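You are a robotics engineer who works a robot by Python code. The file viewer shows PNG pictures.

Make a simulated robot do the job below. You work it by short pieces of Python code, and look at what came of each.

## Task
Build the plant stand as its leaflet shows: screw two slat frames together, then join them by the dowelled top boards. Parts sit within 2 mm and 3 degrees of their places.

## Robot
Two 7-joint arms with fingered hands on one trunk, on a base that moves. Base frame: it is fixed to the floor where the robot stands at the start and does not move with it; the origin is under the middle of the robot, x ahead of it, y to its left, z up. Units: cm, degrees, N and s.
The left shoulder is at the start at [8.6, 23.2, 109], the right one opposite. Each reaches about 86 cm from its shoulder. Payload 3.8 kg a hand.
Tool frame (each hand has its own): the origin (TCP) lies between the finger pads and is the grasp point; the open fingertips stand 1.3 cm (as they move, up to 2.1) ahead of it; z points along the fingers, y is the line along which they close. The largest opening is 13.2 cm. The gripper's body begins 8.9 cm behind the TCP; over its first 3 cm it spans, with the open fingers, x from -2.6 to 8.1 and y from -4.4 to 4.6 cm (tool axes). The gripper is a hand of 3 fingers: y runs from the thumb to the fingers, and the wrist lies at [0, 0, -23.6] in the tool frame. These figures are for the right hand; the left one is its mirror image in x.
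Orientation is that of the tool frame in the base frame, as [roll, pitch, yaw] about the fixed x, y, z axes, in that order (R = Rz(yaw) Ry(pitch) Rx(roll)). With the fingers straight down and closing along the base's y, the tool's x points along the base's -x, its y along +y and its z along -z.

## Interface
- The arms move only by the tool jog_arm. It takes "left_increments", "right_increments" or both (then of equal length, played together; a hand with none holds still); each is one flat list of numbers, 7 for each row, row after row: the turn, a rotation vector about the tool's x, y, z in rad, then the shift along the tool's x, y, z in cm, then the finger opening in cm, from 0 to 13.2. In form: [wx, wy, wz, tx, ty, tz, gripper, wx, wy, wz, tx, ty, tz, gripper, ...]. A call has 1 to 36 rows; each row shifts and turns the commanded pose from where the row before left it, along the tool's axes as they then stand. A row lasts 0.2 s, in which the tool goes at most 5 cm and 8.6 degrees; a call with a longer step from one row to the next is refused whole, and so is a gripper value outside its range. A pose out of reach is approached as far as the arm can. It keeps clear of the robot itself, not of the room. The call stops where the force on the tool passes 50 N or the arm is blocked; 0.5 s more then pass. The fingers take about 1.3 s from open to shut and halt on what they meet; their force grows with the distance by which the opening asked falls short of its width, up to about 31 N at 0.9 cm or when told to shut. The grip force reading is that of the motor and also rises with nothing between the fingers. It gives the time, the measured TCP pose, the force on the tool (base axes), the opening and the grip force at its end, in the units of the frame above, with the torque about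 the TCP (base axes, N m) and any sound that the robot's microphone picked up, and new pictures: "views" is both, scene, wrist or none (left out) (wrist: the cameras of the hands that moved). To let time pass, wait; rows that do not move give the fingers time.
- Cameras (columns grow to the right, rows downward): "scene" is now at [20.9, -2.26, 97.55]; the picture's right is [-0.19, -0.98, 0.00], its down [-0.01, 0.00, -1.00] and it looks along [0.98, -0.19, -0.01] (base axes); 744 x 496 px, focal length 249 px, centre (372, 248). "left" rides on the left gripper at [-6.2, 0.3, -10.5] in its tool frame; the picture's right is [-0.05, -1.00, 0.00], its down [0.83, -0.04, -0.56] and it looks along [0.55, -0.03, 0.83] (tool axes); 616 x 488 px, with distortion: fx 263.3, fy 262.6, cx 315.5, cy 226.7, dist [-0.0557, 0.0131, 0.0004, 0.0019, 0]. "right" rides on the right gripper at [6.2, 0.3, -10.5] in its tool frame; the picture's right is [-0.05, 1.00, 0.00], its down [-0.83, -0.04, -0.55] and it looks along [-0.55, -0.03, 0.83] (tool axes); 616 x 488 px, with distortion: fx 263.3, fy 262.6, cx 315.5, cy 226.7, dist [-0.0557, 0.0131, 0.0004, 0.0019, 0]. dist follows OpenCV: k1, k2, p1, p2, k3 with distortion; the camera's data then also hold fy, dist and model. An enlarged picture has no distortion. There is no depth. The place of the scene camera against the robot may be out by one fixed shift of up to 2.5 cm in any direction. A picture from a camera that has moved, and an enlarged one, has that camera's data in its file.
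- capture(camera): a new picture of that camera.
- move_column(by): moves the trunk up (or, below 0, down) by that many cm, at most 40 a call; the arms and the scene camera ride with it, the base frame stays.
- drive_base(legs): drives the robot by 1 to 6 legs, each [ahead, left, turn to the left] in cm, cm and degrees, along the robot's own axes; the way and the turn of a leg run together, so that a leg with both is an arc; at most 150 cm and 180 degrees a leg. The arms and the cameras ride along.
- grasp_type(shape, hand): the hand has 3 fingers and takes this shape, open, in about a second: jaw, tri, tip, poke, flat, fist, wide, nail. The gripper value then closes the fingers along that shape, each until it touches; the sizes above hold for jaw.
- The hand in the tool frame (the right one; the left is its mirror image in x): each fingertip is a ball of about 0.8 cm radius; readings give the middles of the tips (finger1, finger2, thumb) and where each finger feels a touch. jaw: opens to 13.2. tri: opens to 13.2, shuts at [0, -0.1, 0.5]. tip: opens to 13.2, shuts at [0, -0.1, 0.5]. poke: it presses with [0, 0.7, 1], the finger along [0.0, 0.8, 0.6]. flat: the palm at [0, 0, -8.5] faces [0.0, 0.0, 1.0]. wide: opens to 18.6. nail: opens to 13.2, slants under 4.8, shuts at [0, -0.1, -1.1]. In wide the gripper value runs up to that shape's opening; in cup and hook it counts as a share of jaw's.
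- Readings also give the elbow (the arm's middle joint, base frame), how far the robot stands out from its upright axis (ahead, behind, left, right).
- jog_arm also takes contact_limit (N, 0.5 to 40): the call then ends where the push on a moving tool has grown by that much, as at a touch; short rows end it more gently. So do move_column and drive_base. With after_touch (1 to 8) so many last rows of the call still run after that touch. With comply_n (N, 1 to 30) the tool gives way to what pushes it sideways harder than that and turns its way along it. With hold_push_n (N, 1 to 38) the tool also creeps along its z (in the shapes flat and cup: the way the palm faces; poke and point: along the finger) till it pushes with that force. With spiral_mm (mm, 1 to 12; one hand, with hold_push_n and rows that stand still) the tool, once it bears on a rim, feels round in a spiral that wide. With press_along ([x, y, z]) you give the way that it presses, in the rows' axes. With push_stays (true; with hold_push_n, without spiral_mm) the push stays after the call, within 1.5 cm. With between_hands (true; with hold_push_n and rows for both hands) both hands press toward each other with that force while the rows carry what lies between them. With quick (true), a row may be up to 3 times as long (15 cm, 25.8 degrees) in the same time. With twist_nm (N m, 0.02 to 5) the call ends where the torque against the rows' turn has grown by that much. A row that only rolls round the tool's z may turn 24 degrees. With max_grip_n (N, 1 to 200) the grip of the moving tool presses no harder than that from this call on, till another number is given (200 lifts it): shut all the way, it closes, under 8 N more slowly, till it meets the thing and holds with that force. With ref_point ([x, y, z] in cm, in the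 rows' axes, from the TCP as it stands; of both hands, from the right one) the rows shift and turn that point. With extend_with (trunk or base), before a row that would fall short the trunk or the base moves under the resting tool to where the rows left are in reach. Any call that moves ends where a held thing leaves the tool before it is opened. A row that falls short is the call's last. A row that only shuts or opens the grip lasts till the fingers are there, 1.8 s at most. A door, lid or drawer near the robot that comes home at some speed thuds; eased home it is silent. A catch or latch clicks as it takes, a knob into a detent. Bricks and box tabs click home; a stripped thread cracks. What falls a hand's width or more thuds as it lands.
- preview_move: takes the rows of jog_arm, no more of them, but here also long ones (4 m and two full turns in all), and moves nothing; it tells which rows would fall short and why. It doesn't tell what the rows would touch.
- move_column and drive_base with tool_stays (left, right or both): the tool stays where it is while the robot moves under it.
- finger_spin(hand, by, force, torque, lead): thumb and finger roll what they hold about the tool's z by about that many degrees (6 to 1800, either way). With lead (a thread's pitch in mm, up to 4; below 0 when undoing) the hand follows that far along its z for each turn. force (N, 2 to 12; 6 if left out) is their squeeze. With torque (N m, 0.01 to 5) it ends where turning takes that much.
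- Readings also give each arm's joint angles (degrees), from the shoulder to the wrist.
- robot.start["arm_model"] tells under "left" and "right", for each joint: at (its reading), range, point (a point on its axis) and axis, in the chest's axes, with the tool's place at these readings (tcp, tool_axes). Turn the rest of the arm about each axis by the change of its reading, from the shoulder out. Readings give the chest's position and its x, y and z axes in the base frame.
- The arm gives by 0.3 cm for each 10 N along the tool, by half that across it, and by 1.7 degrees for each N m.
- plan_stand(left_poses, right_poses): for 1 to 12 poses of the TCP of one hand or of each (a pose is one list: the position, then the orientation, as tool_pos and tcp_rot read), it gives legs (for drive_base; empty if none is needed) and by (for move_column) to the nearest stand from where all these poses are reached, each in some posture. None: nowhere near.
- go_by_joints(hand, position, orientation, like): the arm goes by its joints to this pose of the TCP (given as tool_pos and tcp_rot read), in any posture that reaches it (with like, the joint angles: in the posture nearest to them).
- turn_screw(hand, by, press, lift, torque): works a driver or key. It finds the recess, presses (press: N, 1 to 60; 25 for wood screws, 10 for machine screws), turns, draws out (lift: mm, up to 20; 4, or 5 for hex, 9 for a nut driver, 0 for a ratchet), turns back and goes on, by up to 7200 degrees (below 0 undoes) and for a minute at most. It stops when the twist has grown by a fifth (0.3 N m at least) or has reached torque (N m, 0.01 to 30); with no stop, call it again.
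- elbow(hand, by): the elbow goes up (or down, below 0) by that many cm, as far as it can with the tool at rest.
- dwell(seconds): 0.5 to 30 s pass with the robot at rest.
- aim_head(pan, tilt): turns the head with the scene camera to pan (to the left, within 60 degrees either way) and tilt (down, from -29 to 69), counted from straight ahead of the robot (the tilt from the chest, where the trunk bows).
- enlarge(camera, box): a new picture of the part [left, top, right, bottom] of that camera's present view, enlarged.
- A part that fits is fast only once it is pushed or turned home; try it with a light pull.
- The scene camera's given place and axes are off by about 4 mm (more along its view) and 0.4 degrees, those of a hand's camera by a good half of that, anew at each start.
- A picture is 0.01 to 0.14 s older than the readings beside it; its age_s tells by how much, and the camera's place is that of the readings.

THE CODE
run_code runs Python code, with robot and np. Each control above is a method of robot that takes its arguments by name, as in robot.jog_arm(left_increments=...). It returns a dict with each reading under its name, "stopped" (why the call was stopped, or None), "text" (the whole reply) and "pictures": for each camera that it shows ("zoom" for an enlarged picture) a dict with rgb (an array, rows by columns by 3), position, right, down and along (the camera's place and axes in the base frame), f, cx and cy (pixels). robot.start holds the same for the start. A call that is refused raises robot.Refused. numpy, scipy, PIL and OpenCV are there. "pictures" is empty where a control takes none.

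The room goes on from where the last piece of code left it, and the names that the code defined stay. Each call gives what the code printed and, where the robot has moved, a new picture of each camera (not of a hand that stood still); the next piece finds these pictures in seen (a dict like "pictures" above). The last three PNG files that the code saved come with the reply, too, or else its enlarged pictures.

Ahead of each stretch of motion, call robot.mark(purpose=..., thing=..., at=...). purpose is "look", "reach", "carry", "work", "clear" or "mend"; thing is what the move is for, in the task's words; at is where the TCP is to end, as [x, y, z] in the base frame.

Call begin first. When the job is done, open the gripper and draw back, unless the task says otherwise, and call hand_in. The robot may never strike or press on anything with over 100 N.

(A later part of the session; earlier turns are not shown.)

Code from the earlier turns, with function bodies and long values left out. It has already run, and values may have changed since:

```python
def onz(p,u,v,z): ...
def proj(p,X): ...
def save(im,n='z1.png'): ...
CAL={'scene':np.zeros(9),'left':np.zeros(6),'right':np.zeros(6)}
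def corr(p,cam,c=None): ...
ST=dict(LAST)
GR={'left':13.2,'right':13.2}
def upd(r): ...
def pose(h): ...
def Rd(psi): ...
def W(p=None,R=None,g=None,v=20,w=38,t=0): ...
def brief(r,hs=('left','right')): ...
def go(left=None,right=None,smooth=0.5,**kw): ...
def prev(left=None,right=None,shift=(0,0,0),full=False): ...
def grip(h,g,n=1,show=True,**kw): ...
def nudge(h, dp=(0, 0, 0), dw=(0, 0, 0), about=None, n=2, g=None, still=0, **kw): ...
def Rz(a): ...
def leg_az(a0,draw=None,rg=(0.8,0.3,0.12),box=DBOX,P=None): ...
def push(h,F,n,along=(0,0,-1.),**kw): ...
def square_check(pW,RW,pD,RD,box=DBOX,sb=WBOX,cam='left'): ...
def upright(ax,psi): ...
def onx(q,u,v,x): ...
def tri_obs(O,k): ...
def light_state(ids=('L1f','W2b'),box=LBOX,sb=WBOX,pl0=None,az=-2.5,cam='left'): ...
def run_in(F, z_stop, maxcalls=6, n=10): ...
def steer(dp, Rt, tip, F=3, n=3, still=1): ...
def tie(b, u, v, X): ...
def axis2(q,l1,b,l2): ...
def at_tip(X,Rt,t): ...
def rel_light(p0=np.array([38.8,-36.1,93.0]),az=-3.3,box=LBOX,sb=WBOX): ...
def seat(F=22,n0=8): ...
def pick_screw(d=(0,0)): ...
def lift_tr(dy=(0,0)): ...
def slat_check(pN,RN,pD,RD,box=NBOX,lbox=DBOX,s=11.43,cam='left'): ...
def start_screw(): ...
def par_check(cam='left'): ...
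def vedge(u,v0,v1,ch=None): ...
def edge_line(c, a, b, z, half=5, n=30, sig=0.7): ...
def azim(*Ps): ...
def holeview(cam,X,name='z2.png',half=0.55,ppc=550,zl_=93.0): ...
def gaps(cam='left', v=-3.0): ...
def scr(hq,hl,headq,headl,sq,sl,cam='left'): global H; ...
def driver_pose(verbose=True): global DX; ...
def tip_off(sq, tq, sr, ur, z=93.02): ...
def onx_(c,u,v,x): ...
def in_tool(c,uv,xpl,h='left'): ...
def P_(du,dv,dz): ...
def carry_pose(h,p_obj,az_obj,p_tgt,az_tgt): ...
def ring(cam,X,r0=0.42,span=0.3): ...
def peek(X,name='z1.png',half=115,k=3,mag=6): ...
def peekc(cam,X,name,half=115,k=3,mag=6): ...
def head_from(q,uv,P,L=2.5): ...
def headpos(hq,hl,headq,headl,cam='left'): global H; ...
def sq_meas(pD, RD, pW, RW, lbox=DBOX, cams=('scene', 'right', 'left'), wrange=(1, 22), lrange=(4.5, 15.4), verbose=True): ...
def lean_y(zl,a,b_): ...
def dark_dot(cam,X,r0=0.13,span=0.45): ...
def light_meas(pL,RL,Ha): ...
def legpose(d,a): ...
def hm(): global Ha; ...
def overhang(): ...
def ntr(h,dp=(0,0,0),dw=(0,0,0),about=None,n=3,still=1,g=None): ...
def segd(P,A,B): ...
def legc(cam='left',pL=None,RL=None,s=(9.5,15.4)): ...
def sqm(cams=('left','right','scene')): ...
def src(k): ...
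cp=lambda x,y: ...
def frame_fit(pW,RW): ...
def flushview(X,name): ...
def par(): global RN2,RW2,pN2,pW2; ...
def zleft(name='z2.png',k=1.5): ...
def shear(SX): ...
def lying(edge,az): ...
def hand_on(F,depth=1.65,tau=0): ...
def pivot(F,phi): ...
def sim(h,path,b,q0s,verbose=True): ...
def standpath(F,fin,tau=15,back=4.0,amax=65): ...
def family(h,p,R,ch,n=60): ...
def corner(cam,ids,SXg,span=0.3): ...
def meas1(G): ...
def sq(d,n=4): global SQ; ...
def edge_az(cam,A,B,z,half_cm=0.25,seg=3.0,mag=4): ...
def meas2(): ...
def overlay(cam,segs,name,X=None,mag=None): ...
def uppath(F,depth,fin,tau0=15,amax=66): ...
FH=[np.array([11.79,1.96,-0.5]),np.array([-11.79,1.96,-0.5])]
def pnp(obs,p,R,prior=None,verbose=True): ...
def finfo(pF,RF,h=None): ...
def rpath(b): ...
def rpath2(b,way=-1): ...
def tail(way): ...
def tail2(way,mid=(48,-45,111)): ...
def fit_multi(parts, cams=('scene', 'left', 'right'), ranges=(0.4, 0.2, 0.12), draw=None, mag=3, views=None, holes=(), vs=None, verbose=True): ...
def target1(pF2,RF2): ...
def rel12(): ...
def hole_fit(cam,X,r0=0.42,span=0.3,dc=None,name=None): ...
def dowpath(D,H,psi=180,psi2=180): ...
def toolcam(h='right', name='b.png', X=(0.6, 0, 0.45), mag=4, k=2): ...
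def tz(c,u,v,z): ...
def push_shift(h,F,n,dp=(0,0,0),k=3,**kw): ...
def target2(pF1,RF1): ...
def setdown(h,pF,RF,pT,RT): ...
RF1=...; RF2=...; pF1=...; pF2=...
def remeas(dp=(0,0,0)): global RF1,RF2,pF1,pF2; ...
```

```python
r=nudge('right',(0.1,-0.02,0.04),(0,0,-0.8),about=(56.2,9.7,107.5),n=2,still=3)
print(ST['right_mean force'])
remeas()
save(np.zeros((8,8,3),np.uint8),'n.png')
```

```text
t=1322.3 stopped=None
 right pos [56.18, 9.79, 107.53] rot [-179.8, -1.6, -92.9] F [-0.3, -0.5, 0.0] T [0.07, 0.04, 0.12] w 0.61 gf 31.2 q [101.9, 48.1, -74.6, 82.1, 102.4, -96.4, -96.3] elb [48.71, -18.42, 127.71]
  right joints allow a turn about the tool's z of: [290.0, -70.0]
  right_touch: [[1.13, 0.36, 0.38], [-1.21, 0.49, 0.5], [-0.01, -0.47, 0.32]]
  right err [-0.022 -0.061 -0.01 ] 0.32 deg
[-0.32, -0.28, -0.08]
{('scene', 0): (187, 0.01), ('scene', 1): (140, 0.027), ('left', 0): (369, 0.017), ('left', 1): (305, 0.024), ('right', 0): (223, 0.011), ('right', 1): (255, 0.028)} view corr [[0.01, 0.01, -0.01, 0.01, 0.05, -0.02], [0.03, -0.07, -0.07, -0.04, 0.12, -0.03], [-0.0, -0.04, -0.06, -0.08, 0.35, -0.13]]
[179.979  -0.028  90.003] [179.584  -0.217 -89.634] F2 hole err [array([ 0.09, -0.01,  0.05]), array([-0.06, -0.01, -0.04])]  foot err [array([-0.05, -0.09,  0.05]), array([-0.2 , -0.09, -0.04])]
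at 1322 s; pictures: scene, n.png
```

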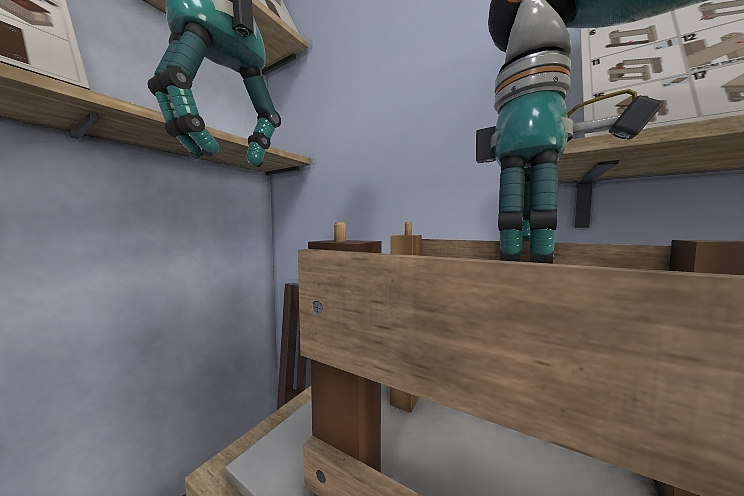

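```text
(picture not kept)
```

```python
r=nudge('right',(0.02,0.0,0.06),(0,0,-0.6),about=(56.2,9.7,107.5),n=2,still=3)
print(ST['right_mean force'])
remeas()
save(np.zeros((8,8,3),np.uint8),'n.png')
```

```text
t=1323.4 stopped=None
 right pos [56.21, 9.75, 107.57] rot [-179.6, -2.0, -93.6] F [-0.1, -0.9, -2.1] T [0.03, 0.0, 0.01] w 0.61 gf 30.8 q [102.1, 47.9, -74.8, 81.9, 102.3, -96.7, -95.5] elb [48.69, -18.25, 128.06]
  right joints allow a turn about the tool's z of: [290.0, -70.0]
  right_touch: [[1.12, 0.4, 0.4], [-1.16, 0.45, 0.4], [-0.02, -0.49, 0.24]]
  right err [ 0.009 -0.04  -0.02 ] 0.46 deg
[-0.01, -0.34, -2.11]
{('scene', 0): (187, 0.011), ('scene', 1): (130, 0.028), ('left', 0): (355, 0.015), ('left', 1): (273, 0.018), ('right', 0): (221, 0.013), ('right', 1): (276, 0.023)} view corr [[0.01, 0.02, -0.01, 0.01, 0.06, -0.03], [0.02, -0.06, -0.05, -0.04, 0.13, -0.05], [-0.0, 0.0, 0.06, -0.2, 0.4, -0.08]]
[179.993  -0.029  90.015] [-179.594   -0.266  -91.563] F2 hole err [array([-0.32,  0.02,  0.08]), array([ 0.33,  0.02, -0.03])]  foot err [array([-0.18, -0.07,  0.08]), array([ 0.47, -0.08, -0.03])]
at 1323 s; pictures: scene, n.png
```

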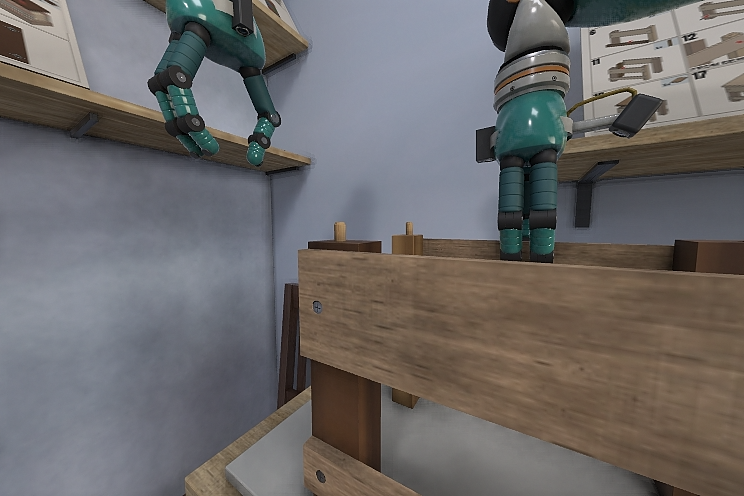

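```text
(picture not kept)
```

```python
r=nudge('right',(0.0,0.0,0.02),(0,0.5,1.65),about=(54.2,9.7,109),n=3,still=3)
print(ST['right_mean force'])
remeas()
save(np.zeros((8,8,3),np.uint8),'n.png')
```

```text
t=1324.7 stopped=None
 right pos [56.33, 9.9, 107.57] rot [179.8, -1.7, -92.1] F [-0.7, 0.2, -2.2] T [-0.03, -0.01, -0.03] w 0.60 gf 30.8 q [101.9, 47.7, -74.5, 81.1, 102.6, -96.8, -97.5] elb [48.56, -18.18, 128.0]
  right joints allow a turn about the tool's z of: [300.0, -70.0]
  right_touch: [[1.15, 0.32, 0.51], [-1.21, 0.39, 0.36], [0.03, -0.55, 0.3]]
  right err [ 0.135  0.092 -0.003] 0.38 deg
[0.54, -0.38, -1.93]
{('scene', 0): (197, 0.009), ('scene', 1): (137, 0.033), ('left', 0): (369, 0.016), ('left', 1): (310, 0.022), ('right', 0): (226, 0.015), ('right', 1): (234, 0.011)} view corr [[0.05, 0.03, -0.02, 0.05, -0.04, 0.04], [0.1, -0.1, -0.11, -0.06, 0.02, 0.03], [0.07, 0.03, -0.14, -0.07, 0.16, 0.11]]
[179.998   0.018  89.905] [-179.638   -0.182  -91.326] F2 hole err [array([-0.17,  0.21,  0.04]), array([ 0.33,  0.2 , -0.04])]  foot err [array([-0.05,  0.14,  0.04]), array([ 0.46,  0.13, -0.04])]
at 1325 s; pictures: scene, n.png
```

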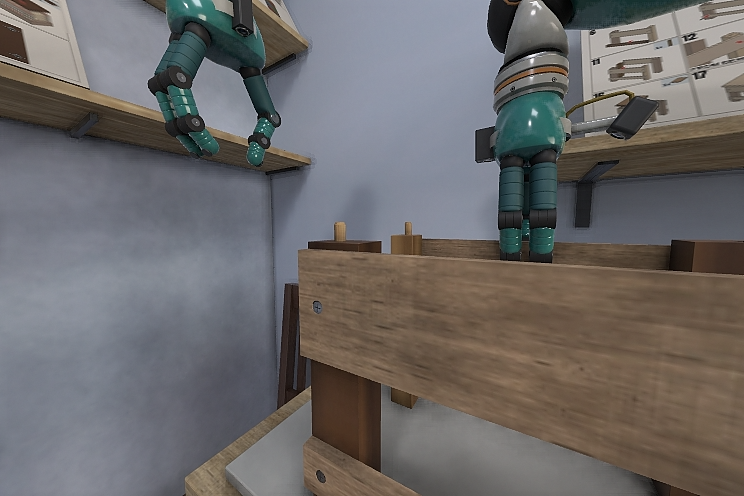

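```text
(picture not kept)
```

```python
r=nudge('right',(-0.1,-0.14,0.0),(0,0.0,1.1),about=(54.2,9.7,109),n=3,still=3)
print(ST['right_mean force'])
remeas()
save(np.zeros((8,8,3),np.uint8),'n.png')
```

```text
t=1326.0 stopped=None
 right pos [56.18, 9.95, 107.57] rot [179.7, -1.6, -91.0] F [-0.3, 0.2, -3.3] T [-0.01, 0.0, -0.03] w 0.60 gf 31.6 q [101.8, 47.9, -74.3, 81.5, 102.5, -96.9, -98.4] elb [48.5, -18.31, 128.02]
  right joints allow a turn about the tool's z of: [300.0, -70.0]
  right_touch: [[1.12, 0.4, 0.46], [-1.22, 0.41, 0.39], [-0.02, -0.46, 0.3]]
  right err [-0.046  0.149  0.   ] 0.14 deg
[-0.16, 0.37, -2.87]
{('scene', 0): (201, 0.01), ('scene', 1): (140, 0.034), ('left', 0): (365, 0.015), ('left', 1): (315, 0.023), ('right', 0): (215, 0.016), ('right', 1): (239, 0.016)} view corr [[0.02, 0.04, -0.01, 0.04, -0.04, 0.02], [0.16, -0.13, -0.16, -0.02, -0.05, 0.01], [0.14, -0.09, -0.17, 0.1, 0.05, -0.01]]
[-179.981    0.033   89.905] [-179.715   -0.143  -90.363] F2 hole err [array([-0.05,  0.13,  0.04]), array([ 0.06,  0.12, -0.02])]  foot err [array([0.05, 0.07, 0.04]), array([ 0.16,  0.07, -0.02])]
at 1326 s; pictures: scene, n.png
```

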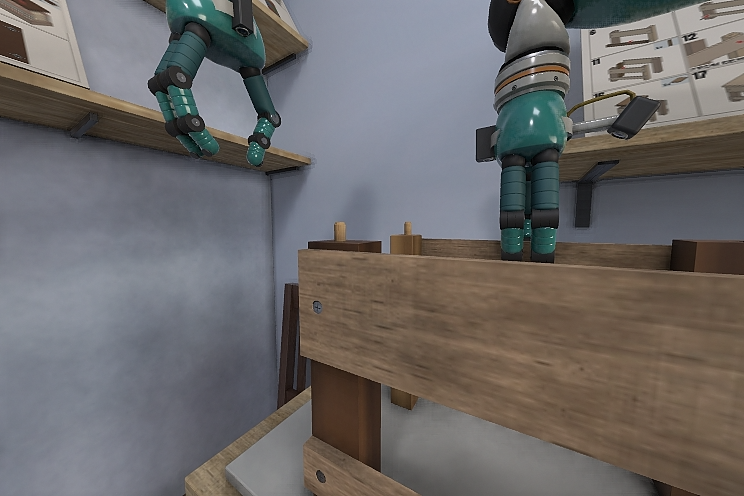

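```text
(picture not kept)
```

```python
r=nudge('right',(-0.06,-0.08,0.0),(0,0.0,0.2),about=(54.2,9.7,109),n=2,still=2)
print(ST['right_mean force'])
remeas()
save(np.zeros((8,8,3),np.uint8),'n.png')
```

```text
t=1326.9 stopped=None
 right pos [56.2, 9.63, 107.63] rot [179.7, -1.6, -91.0] F [-0.2, 0.3, -1.8] T [-0.01, -0.02, -0.02] w 0.60 gf 30.2 q [101.7, 48.1, -74.2, 81.8, 102.6, -96.9, -98.3] elb [48.56, -18.18, 128.01]
  right joints allow a turn about the tool's z of: [300.0, -70.0]
  right_touch: [[1.04, 0.39, 0.51], [-1.24, 0.4, 0.46], [-0.04, -0.48, 0.3]]
  right err [ 0.081 -0.247  0.06 ] 0.20 deg
[-0.68, 0.32, -2.68]
{('scene', 0): (203, 0.011), ('scene', 1): (137, 0.029), ('left', 0): (371, 0.015), ('left', 1): (316, 0.024), ('right', 0): (213, 0.016), ('right', 1): (239, 0.016)} view corr [[0.02, 0.05, -0.02, 0.03, -0.06, 0.02], [0.16, -0.14, -0.13, -0.05, -0.11, 0.02], [0.04, -0.01, -0.14, 0.05, 0.07, -0.01]]
[-179.976    0.037   89.871] [-179.705   -0.069  -90.367] F2 hole err [array([-0.07,  0.  ,  0.03]), array([0.03, 0.  , 0.  ])]  foot err [array([ 0.04, -0.02,  0.03]), array([ 0.13, -0.02,  0.  ])]
at 1327 s; pictures: scene, n.png
```

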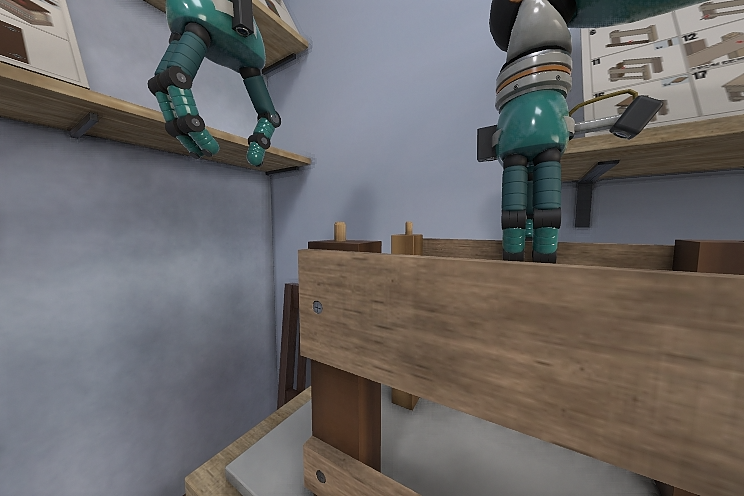

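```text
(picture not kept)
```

```python
robot.mark(purpose='clear',thing='far slat frame',at=[56.2,9.6,107.5])
r=nudge('right',(0,0,-0.13),n=1,still=1)
print(ST['right_mean force'] if 'right_mean force' in ST else None)
r=grip('right',3.0,n=2)
remeas()
save(np.zeros((8,8,3),np.uint8),'n.png')
```

```text
t=1327.4 stopped=None
 right pos [56.31, 9.68, 107.52] rot [179.7, -1.6, -91.0] F [-0.3, 1.1, -1.3] T [0.02, -0.01, 0.02] w 0.60 gf 31.3 q [101.6, 48.2, -74.2, 81.8, 102.5, -96.8, -98.5] elb [48.56, -18.18, 128.01]
  right joints allow a turn about the tool's z of: [300.0, -70.0]
  right_touch: [[1.07, 0.44, 0.45], [-1.16, 0.43, 0.34], [-0.04, -0.49, 0.25]]
  right err [0.11 0.05 0.02] 0.00 deg
[-0.68, 0.32, -2.68]
t=1328.9 stopped=None
 right pos [56.36, 9.68, 107.39] rot [179.7, -1.7, -91.0] F [-0.3, 0.3, -0.8] T [0.0, 0.0, -0.01] w 3.09 gf 0.1 q [101.5, 48.1, -74.3, 81.8, 102.4, -96.7, -98.5] elb [48.36, -18.3, 127.81]
  right joints allow a turn about the tool's z of: [300.0, -70.0]
  tips [[1.18, 2.26, 0.47], [-1.23, 2.31, 0.48], [0.05, -2.45, 0.35]]
{('scene', 0): (203, 0.009), ('scene', 1): (135, 0.029), ('left', 0): (352, 0.014), ('left', 1): (301, 0.024), ('right', 0): (174, 0.014), ('right', 1): (337, 0.022)} view corr [[0.02, 0.04, -0.02, 0.03, -0.03, 0.01], [0.12, -0.13, -0.16, -0.03, -0.0, 0.04], [0.08, -0.0, -0.14, 0.02, 0.18, 0.14]]
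[-179.985    0.041   89.89 ] [179.951  -0.179 -90.449] F2 hole err [array([ 0.1 , -0.03,  0.02]), array([ 0.24, -0.03, -0.05])]  foot err [array([ 0.08, -0.09,  0.02]), array([ 0.22, -0.09, -0.05])]
at 1329 s; pictures: scene, right, n.png
```

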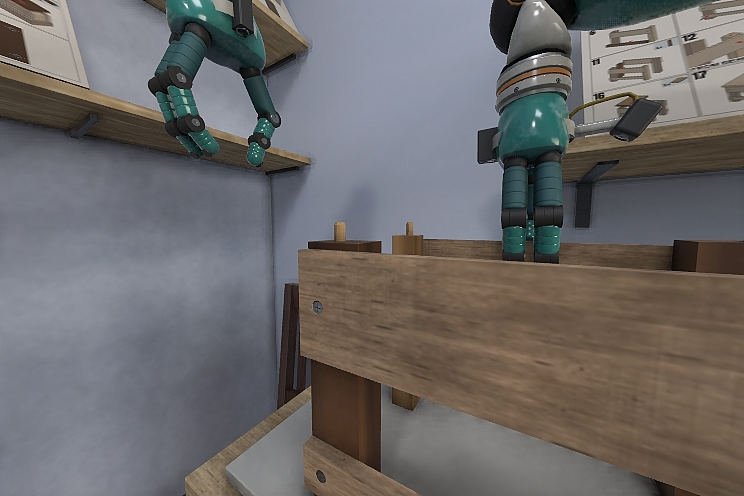

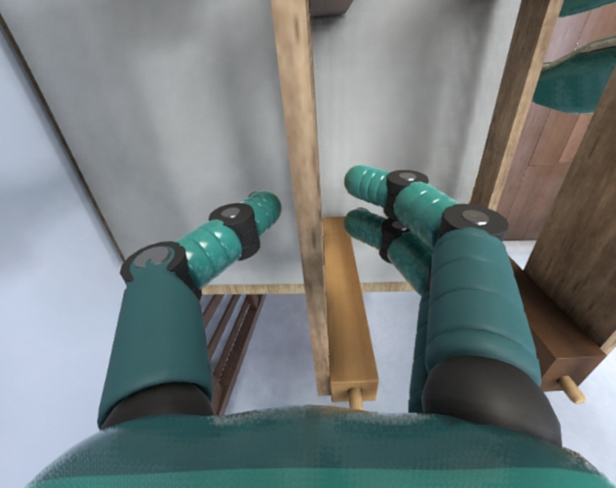

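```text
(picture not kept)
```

```python
H=pF2+RF2@FH[1]; print(H, pF1+RF1@FH[0])
wps=[W((55.6,11,107.6),Rd(270),9,v=8,t=0.8),W((H[0],H[1],106.5),Rd(270),9,v=14),W((H[0],H[1],105.0),Rd(270),9,v=8)]
r=prev(right=wps+[W((H[0],H[1],101.5),Rd(270),9)])
```

```text
[ 54.409  21.361 109.97 ] [ 41.174  21.425 110.015]
every row is in reach
right fingertips at the last pose, as now bent (base frame): [[51.8, 20.2, 100.8], [51.8, 22.6, 100.8], [56.5, 21.4, 100.8]]
at 1329 s; pictures: scene
```

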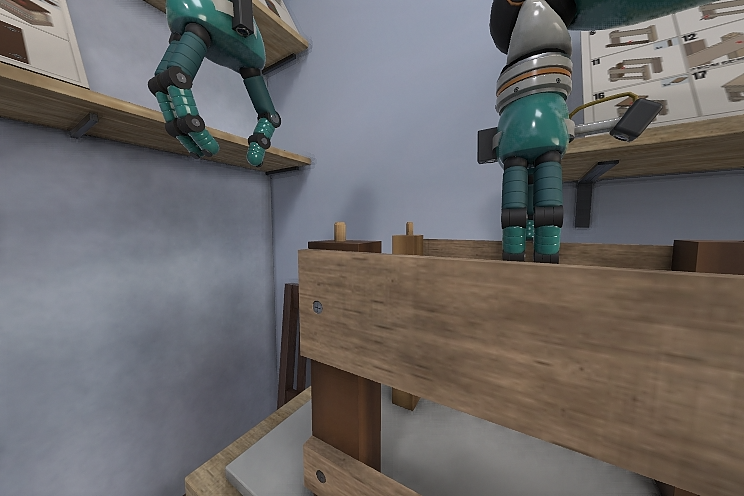

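```python
robot.mark(purpose='reach',thing='dowel in far frame',at=[round(H[0],1),round(H[1],1),105.0])
wps=[W((56.25,11,107.6),Rd(270),9,v=8,t=0.7),W((H[0],H[1],106.3),Rd(270),9,v=14),W((H[0],H[1],105.0),Rd(270),9,v=8)]
r=go(right=wps,max_grip_n=200)
remeas()
save(np.zeros((8,8,3),np.uint8),'n.png')
```

```text
t=1331.5 stopped=None
 right pos [54.19, 21.35, 104.89] rot [-179.8, 0.2, -90.0] F [0.0, 0.5, 0.7] T [-0.04, -0.03, -0.01] w 8.75 gf 0.1 q [103.8, 28.4, -75.4, 63.0, 99.3, -93.6, -99.1] elb [46.52, -7.12, 126.21]
  right joints allow a turn about the tool's z of: [290.0, -70.0]
  right err [-0.219 -0.011 -0.11 ] 0.28 deg
{('scene', 0): (209, 0.011), ('scene', 1): (138, 0.033), ('left', 0): (362, 0.016), ('left', 1): (236, 0.024), ('right', 0): (129, 0.013), ('right', 1): (197, 0.011)} view corr [[0.0, 0.06, -0.03, 0.04, -0.05, -0.04], [0.15, -0.14, -0.16, -0.03, -0.08, 0.03], [0.03, -0.05, -0.21, -0.16, 0.07, 0.05]]
[-179.943    0.051   89.871] [179.784  -0.186 -90.368] F2 hole err [array([0.15, 0.  , 0.03]), array([ 0.25,  0.  , -0.05])]  foot err [array([ 0.07, -0.06,  0.03]), array([ 0.17, -0.06, -0.05])]
at 1331 s; pictures: scene, right, n.png
```

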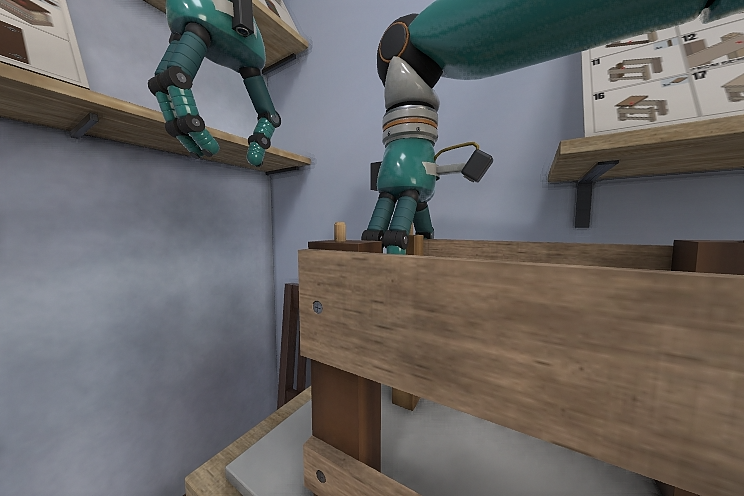

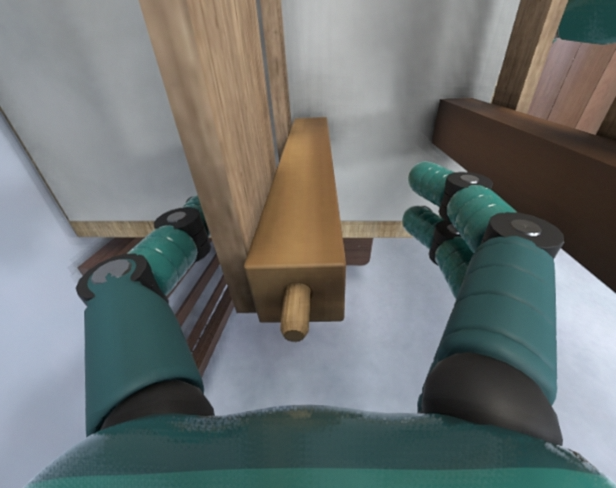

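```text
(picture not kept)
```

```python
robot.mark(purpose='work',thing='dowel in far frame',at=[54.4,21.4,101.9])
r=push_shift('right',15,10,dp=(0.18,0,0)); brief(r,('right',))
```

```text
t=1333.7 stopped=None
 right pos [54.23, 21.44, 102.2] rot [-179.6, 0.5, -90.0] F [0.1, 0.4, 14.9] T [0.05, 0.05, 0.0] w 8.75 gf 0.1 q [101.1, 28.0, -75.8, 63.8, 97.3, -91.2, -98.9] elb [46.65, -7.86, 124.5]
  right joints allow a turn about the tool's z of: [270.0, -70.0]
at 1334 s; pictures: scene, right
```

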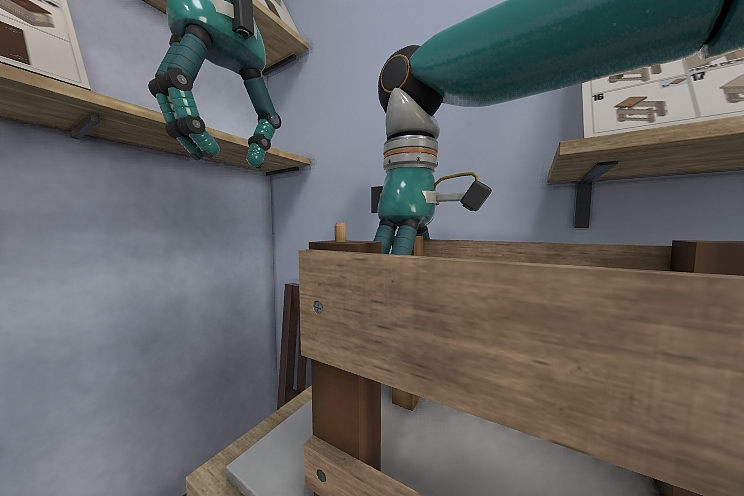

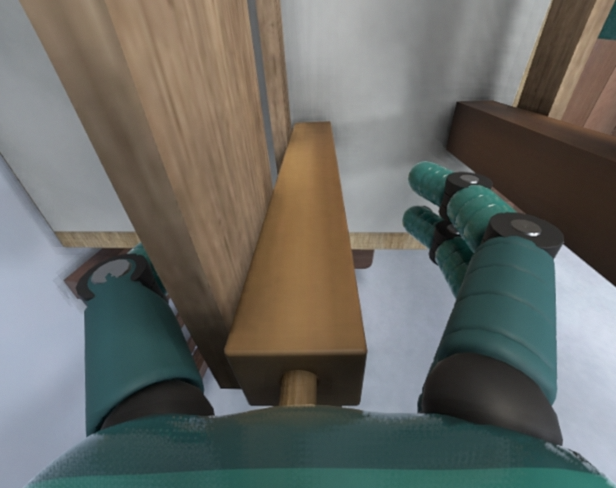

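```python
r=push('right',37,12); brief(r,('right',))
```

```text
t=1336.5 stopped=None
 right pos [54.21, 21.58, 102.01] rot [-179.3, 1.1, -89.9] F [-0.8, -0.6, 36.6] T [0.03, -0.02, 0.0] w 8.75 gf 0.0 q [100.6, 28.1, -75.5, 64.3, 96.6, -90.5, -98.6] elb [46.99, -7.61, 124.36]
  right joints allow a turn about the tool's z of: [270.0, -70.0]
at 1337 s; pictures: scene
```

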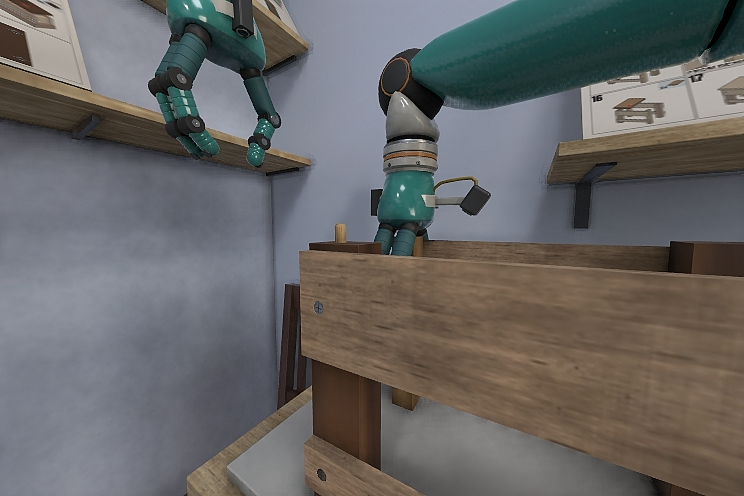

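```python
z0=pose('right')[0][2]
r=upd(robot.jog_arm(right_increments=[0,0,0,0,0,0.13,9]*2+[0,0,0,0,0,0,9]*4)); brief(r,('right',)); print(z0,ST.get('right_mean force'))
```

```text
t=1337.8 stopped=None
 right pos [54.11, 21.6, 101.82] rot [-179.3, 1.1, -89.9] F [1.1, -0.9, 38.5] T [0.06, 0.07, 0.01] w 8.75 gf 0.1 q [100.5, 28.1, -75.5, 64.5, 96.6, -90.5, -98.4] elb [46.88, -7.94, 124.13]
  right joints allow a turn about the tool's z of: [270.0, -70.0]
102.01 [1.4, -1.25, 37.99]
at 1338 s; pictures: scene
```

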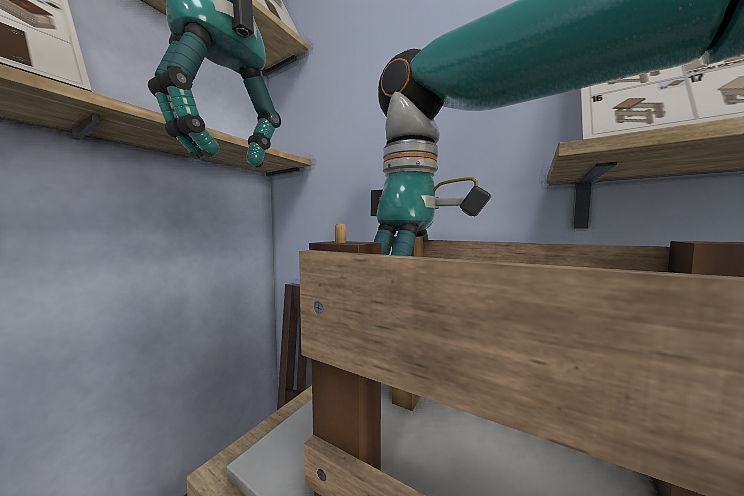

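```python
z0=pose('right')[0][2]
r=upd(robot.jog_arm(right_increments=[0,0,0,0,0,0.11,9]*2+[0,0,0,0,0,0,9]*4)); brief(r,('right',)); print(z0,ST.get('right_mean force'))
```

```text
t=1339.3 stopped=None
 right pos [54.09, 21.44, 101.73] rot [-179.2, 1.0, -89.9] F [0.6, -0.5, 40.7] T [-0.04, 0.05, -0.01] w 8.93 gf 0.0 q [100.4, 28.1, -75.5, 64.6, 96.4, -90.4, -98.4] elb [46.88, -7.94, 124.13]
  right joints allow a turn about the tool's z of: [270.0, -70.0]
  right_touch: [-, -, [-0.12, -2.7, -7.7]]
101.82 [0.55, -0.37, 40.87]
at 1339 s; pictures: scene
```

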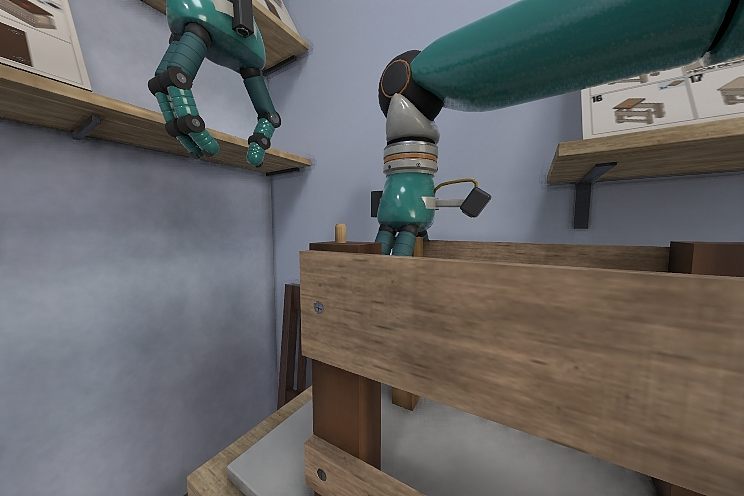

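```python
c=toolcam('right','b.png',X=(0,0,-8.6),mag=3,k=1)
H=pF2+RF2@FH[1]
zl=peekc('left',H+[0,0,0.5],'l.png',half=115,k=3)
zs=peek(H+[0,0,0.5],'s.png')
```

```text
at 1339 s; pictures: b.png, l.png, s.png
```

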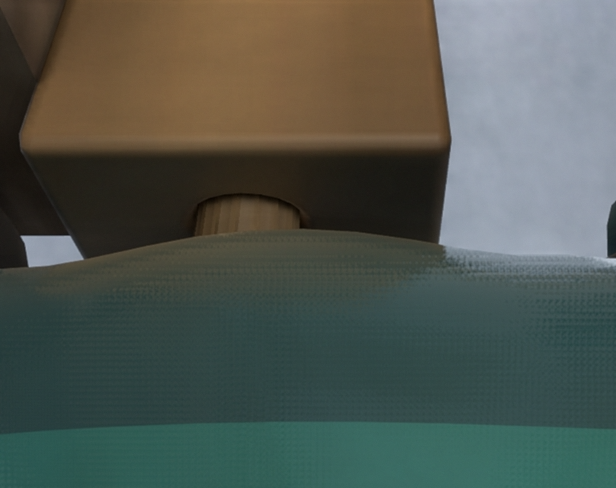

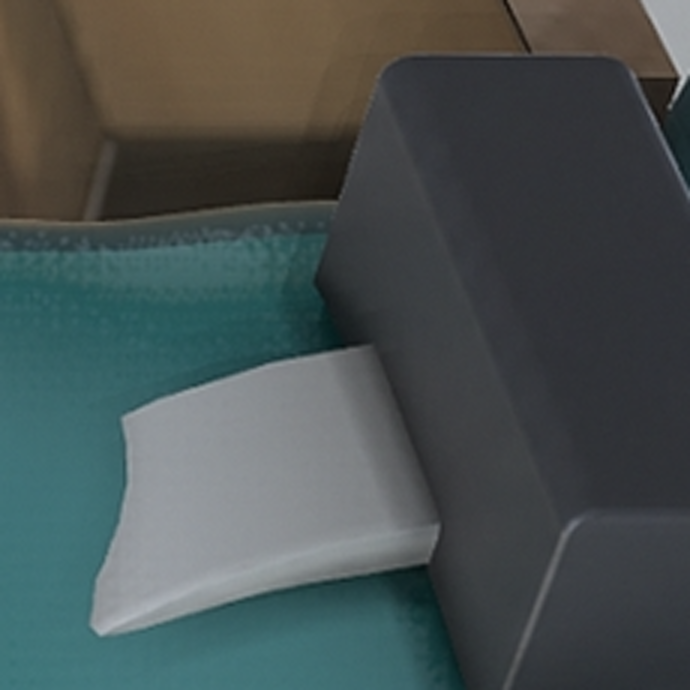

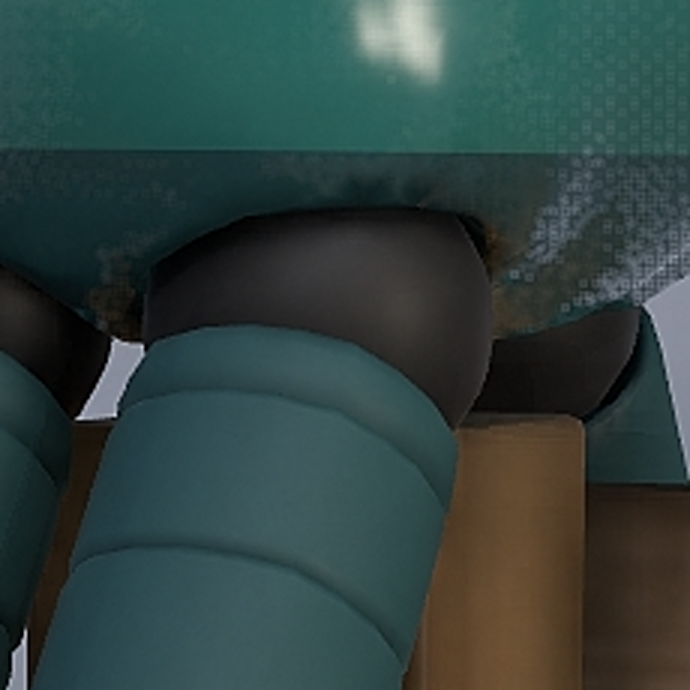

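```python
z0=pose('right')[0][2]
r=upd(robot.jog_arm(right_increments=[0,0,0,0,0,0.08,11]*2+[0,0,0,0,0,0,11]*4)); GR['right']=11; brief(r,('right',)); print(z0,ST.get('right_mean force'))
c2=toolcam('right','b.png',X=(0,0,-8.6),mag=3,k=1)
```

```text
t=1341.9 stopped=None
 right pos [54.12, 21.53, 101.7] rot [-179.0, 0.9, -89.9] F [0.1, -1.4, 41.7] T [0.02, -0.18, -0.04] w 11.01 gf 0.0 q [100.0, 27.9, -74.9, 64.6, 95.6, -90.8, -98.2] elb [47.12, -7.51, 123.98]
  right joints allow a turn about the tool's z of: [270.0, -70.0]
  right_touch: [-, -, [0.04, -2.78, -7.69]]
101.73 [-0.08, -1.38, 43.51]
at 1342 s; pictures: scene, right, left, b.png
```

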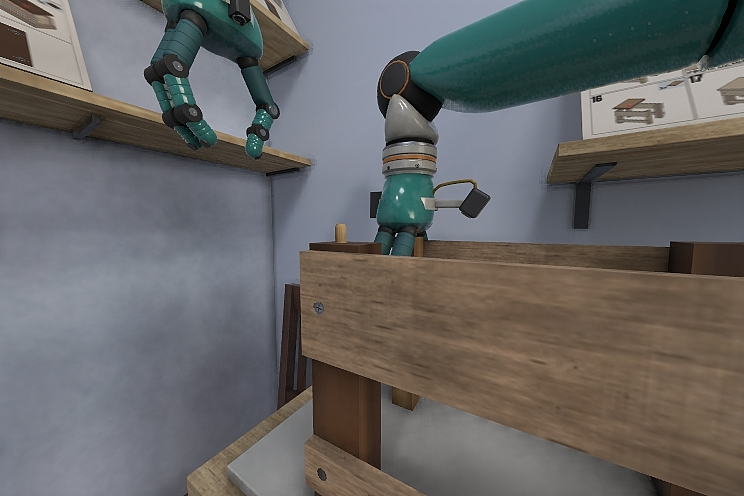

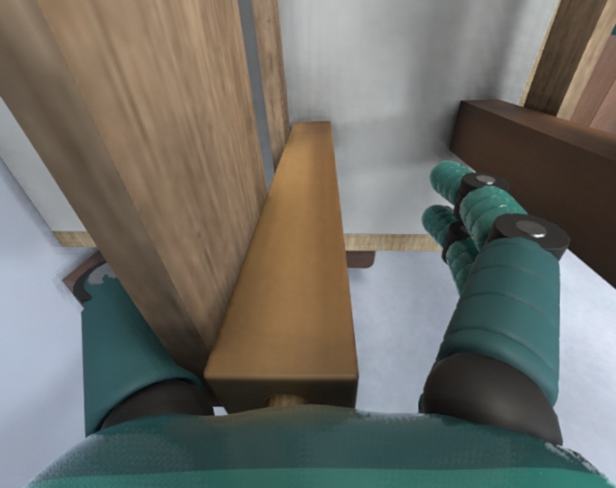

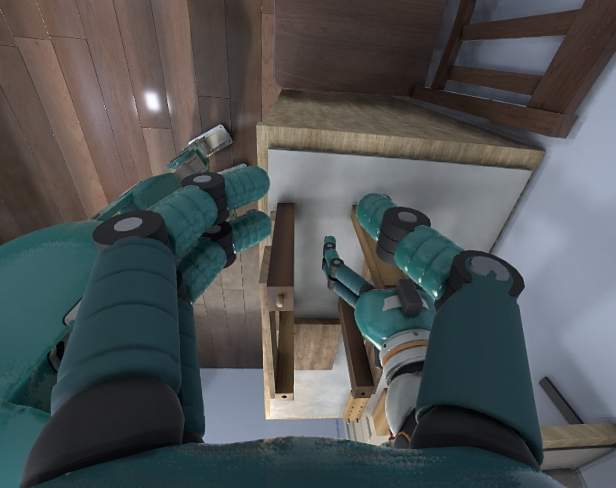

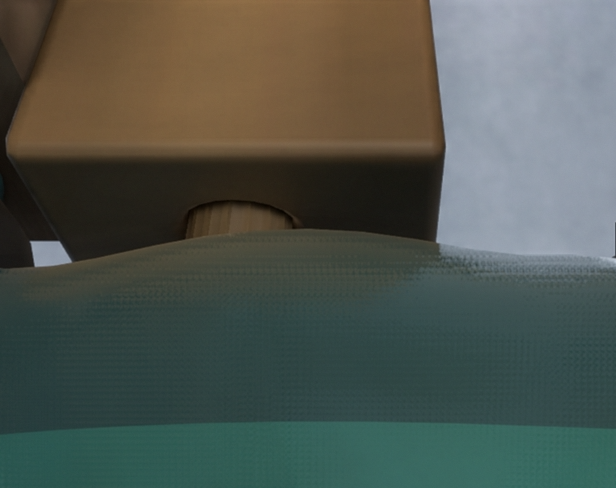

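```python
robot.mark(purpose='work',thing='dowel in far frame',at=[54.9,21.4,104.5])
p,R=pose('right')
r=go(right=[W(p+[0,0,2.6],None,11,v=6),W(p+[0.75,-0.1,4.3],R,11,v=6)],smooth=0.3)
remeas()
H=pF2+RF2@FH[1]
zr=peekc('right',H+[0,0,0.5],'b.png',half=160,k=2,mag=4)
zs=peek(H+[0,0,0.5],'s.png')
```

```text
t=1343.4 stopped=None
 right pos [55.14, 21.27, 104.03] rot [-179.6, 0.2, -89.9] F [-0.1, 0.2, -0.4] T [-0.04, 0.01, -0.01] w 11.00 gf 0.0 q [102.0, 27.6, -73.7, 61.0, 96.6, -94.1, -100.7] elb [46.33, -7.41, 125.15]
  right joints allow a turn about the tool's z of: [280.0, -70.0]
  right err [ 0.27 -0.16 -1.97] 0.92 deg
{('scene', 0): (203, 0.012), ('scene', 1): (129, 0.031), ('left', 0): (389, 0.015), ('left', 1): (208, 0.025), ('right', 0): (117, 0.009), ('right', 1): (178, 0.007)} view corr [[0.03, 0.05, -0.02, 0.07, -0.05, -0.02], [0.16, -0.16, -0.23, -0.1, -0.12, -0.0], [0.15, -0.1, -0.06, -0.09, 0.17, 0.13]]
[-179.914    0.062   89.816] [179.835  -0.198 -90.561] F2 hole err [array([0.1 , 0.01, 0.03]), array([ 0.26,  0.  , -0.05])]  foot err [array([ 0.04, -0.06,  0.03]), array([ 0.2 , -0.06, -0.05])]
at 1343 s; pictures: scene, right, b.png, s.png
```

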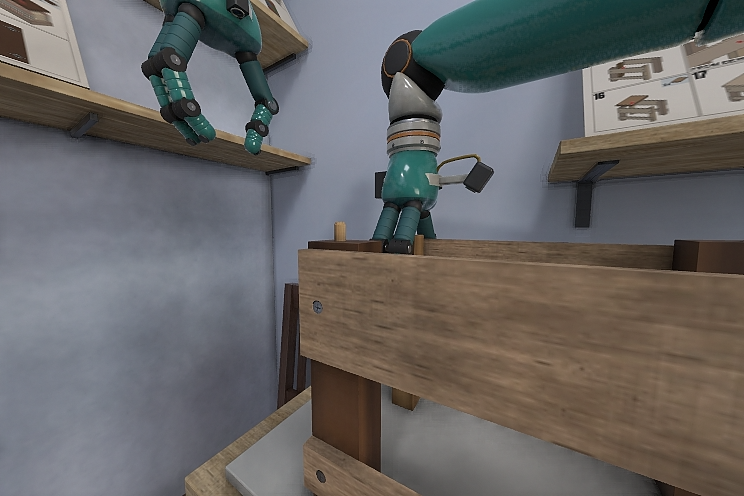

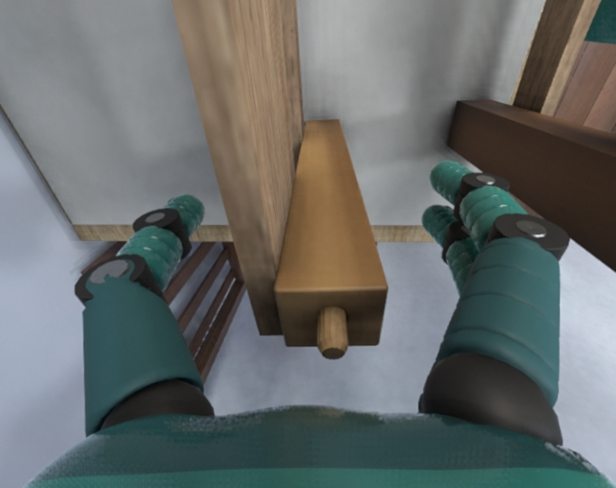

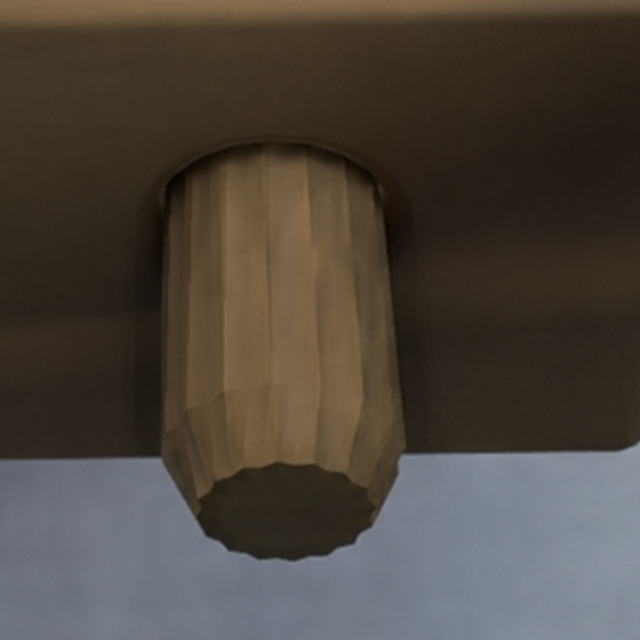

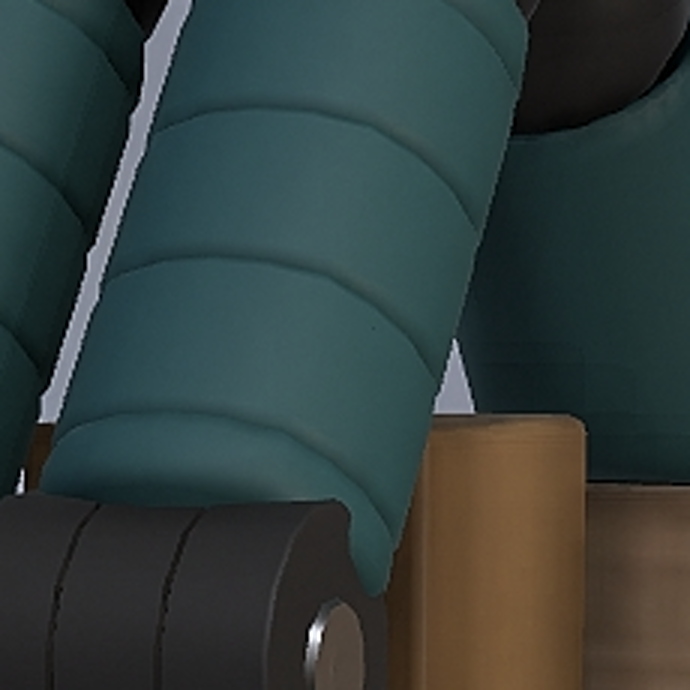

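```python
cc=CAL['right'].copy(); cc[:6]+=fit_multi.vc['right']
c=corr(zr,'right',cc)
Xb=onz(c,272,205,H[2]); print('base',Xb,H)
print(proj(c,Xb+[0,-0.42,0]),proj(c,Xb+[0.42,0,0]),proj(c,Xb+[-0.42,0,0]))
for h in (1.0,1.1,1.2,1.3,1.4): print(h,proj(c,Xb+[0,0,h]),proj(c,H+[0,0,h]))
print(proj(c,H+[0,-0.42,0]))
```

```text
base [ 54.428  21.292 109.977] [ 54.444  21.374 109.977]
[[269.715 129.243]] [[157.639 208.083]] [[386.664 201.874]]
1.0 [[284.907 461.903]] [[280.497 476.243]]
1.1 [[286.386 491.18 ]] [[281.911 505.495]]
1.2 [[287.904 521.21 ]] [[283.36  535.494]]
1.3 [[289.461 552.021]] [[284.848 566.269]]
1.4 [[291.059 583.644]] [[286.374 597.849]]
[[265.763 144.517]]
at 1343 s; pictures: none, as the robot has not moved
```

```python
r=push_shift('right',15,7,dp=(-0.15,0.08,0)); brief(r,('right',))
r=push('right',37,6); brief(r,('right',))
```

```text
t=1345.3 stopped=None
 right pos [55.01, 21.4, 101.52] rot [-179.9, 0.3, -89.8] F [0.7, -1.0, 11.5] T [0.01, 0.25, 0.02] w 11.00 gf 0.0 q [99.5, 27.0, -73.9, 61.5, 95.3, -92.2, -100.5] elb [46.86, -7.3, 123.75]
  right joints allow a turn about the tool's z of: [270.0, -70.0]
  right_touch: [[1.2, 2.45, -8.44], [-1.01, 2.4, -8.3], -]
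t=1347.0 stopped=None
 right pos [54.72, 21.51, 101.25] rot [179.3, 0.7, -89.7] F [0.7, -0.8, 37.2] T [-0.04, 0.71, -0.01] w 11.10 gf 0.0 q [99.0, 26.7, -73.4, 60.7, 95.4, -92.1, -101.2] elb [46.51, -7.33, 123.27]
  right joints allow a turn about the tool's z of: [270.0, -70.0]
  right_touch: [[1.11, 2.39, -8.59], [-1.11, 2.38, -8.53], -]
at 1347 s; pictures: scene, right, left
```

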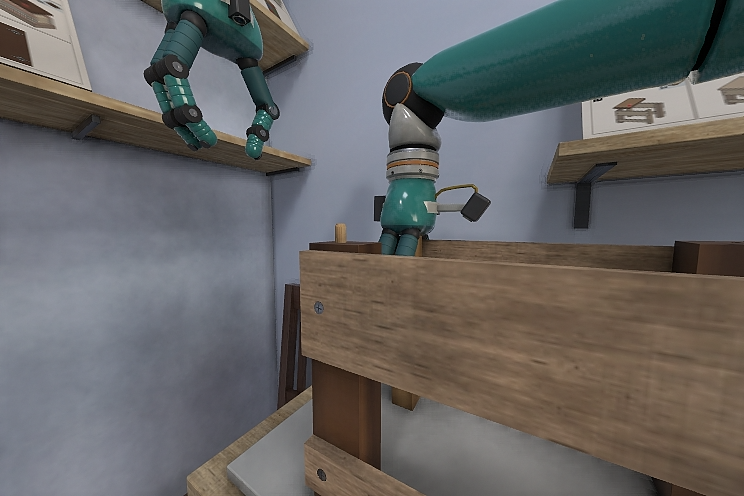

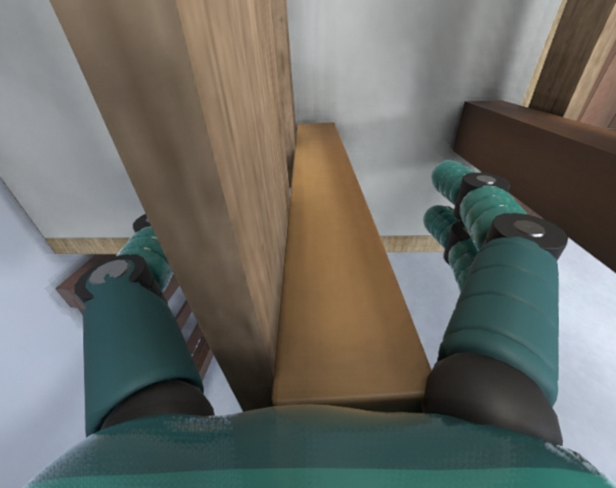

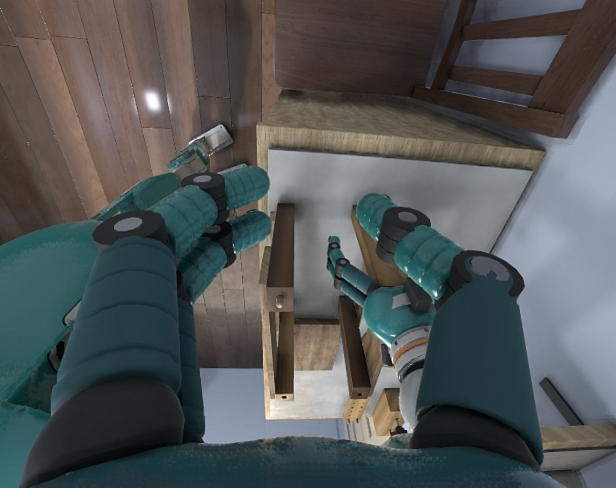

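```python
p,R=pose('right')
r=go(right=[W(p+[0,0,1.6],None,11,v=3),W(p+[-0.2,-0.1,4.6],Rd(270),11,v=4)],smooth=0.3)
remeas()
H=pF2+RF2@FH[1]
zr=peekc('right',H+[0,0,0.5],'b.png',half=160,k=2,mag=4)
```

```text
t=1349.0 stopped=None
 right pos [54.7, 21.44, 104.22] rot [-179.1, -0.5, -89.8] F [-0.3, 0.0, -0.4] T [0.0, 0.02, 0.01] w 10.87 gf 0.0 q [101.7, 27.0, -72.1, 61.4, 95.0, -95.6, -99.8] elb [46.32, -7.24, 125.09]
  right joints allow a turn about the tool's z of: [270.0, -70.0]
  right err [ 0.18  0.03 -1.63] 1.05 deg
{('scene', 0): (204, 0.012), ('scene', 1): (99, 0.028), ('left', 0): (324, 0.018), ('left', 1): (53, 0.035), ('right', 0): (113, 0.007), ('right', 1): (56, 0.047)} view corr [[0.0, 0.03, -0.05, 0.14, -0.06, -0.03], [0.15, -0.08, -0.07, -0.17, -0.15, 0.04], [-0.06, -0.01, -0.13, -0.01, 0.48, 0.31]]
[-179.903    0.093   89.774] [-179.685    0.179  -90.329] F2 hole err [array([ 0.17, -0.18, -0.15]), array([ 0.21, -0.18, -0.08])]  foot err [array([ 0.28, -0.11, -0.15]), array([ 0.32, -0.11, -0.08])]
at 1349 s; pictures: scene, right, left, b.png
```

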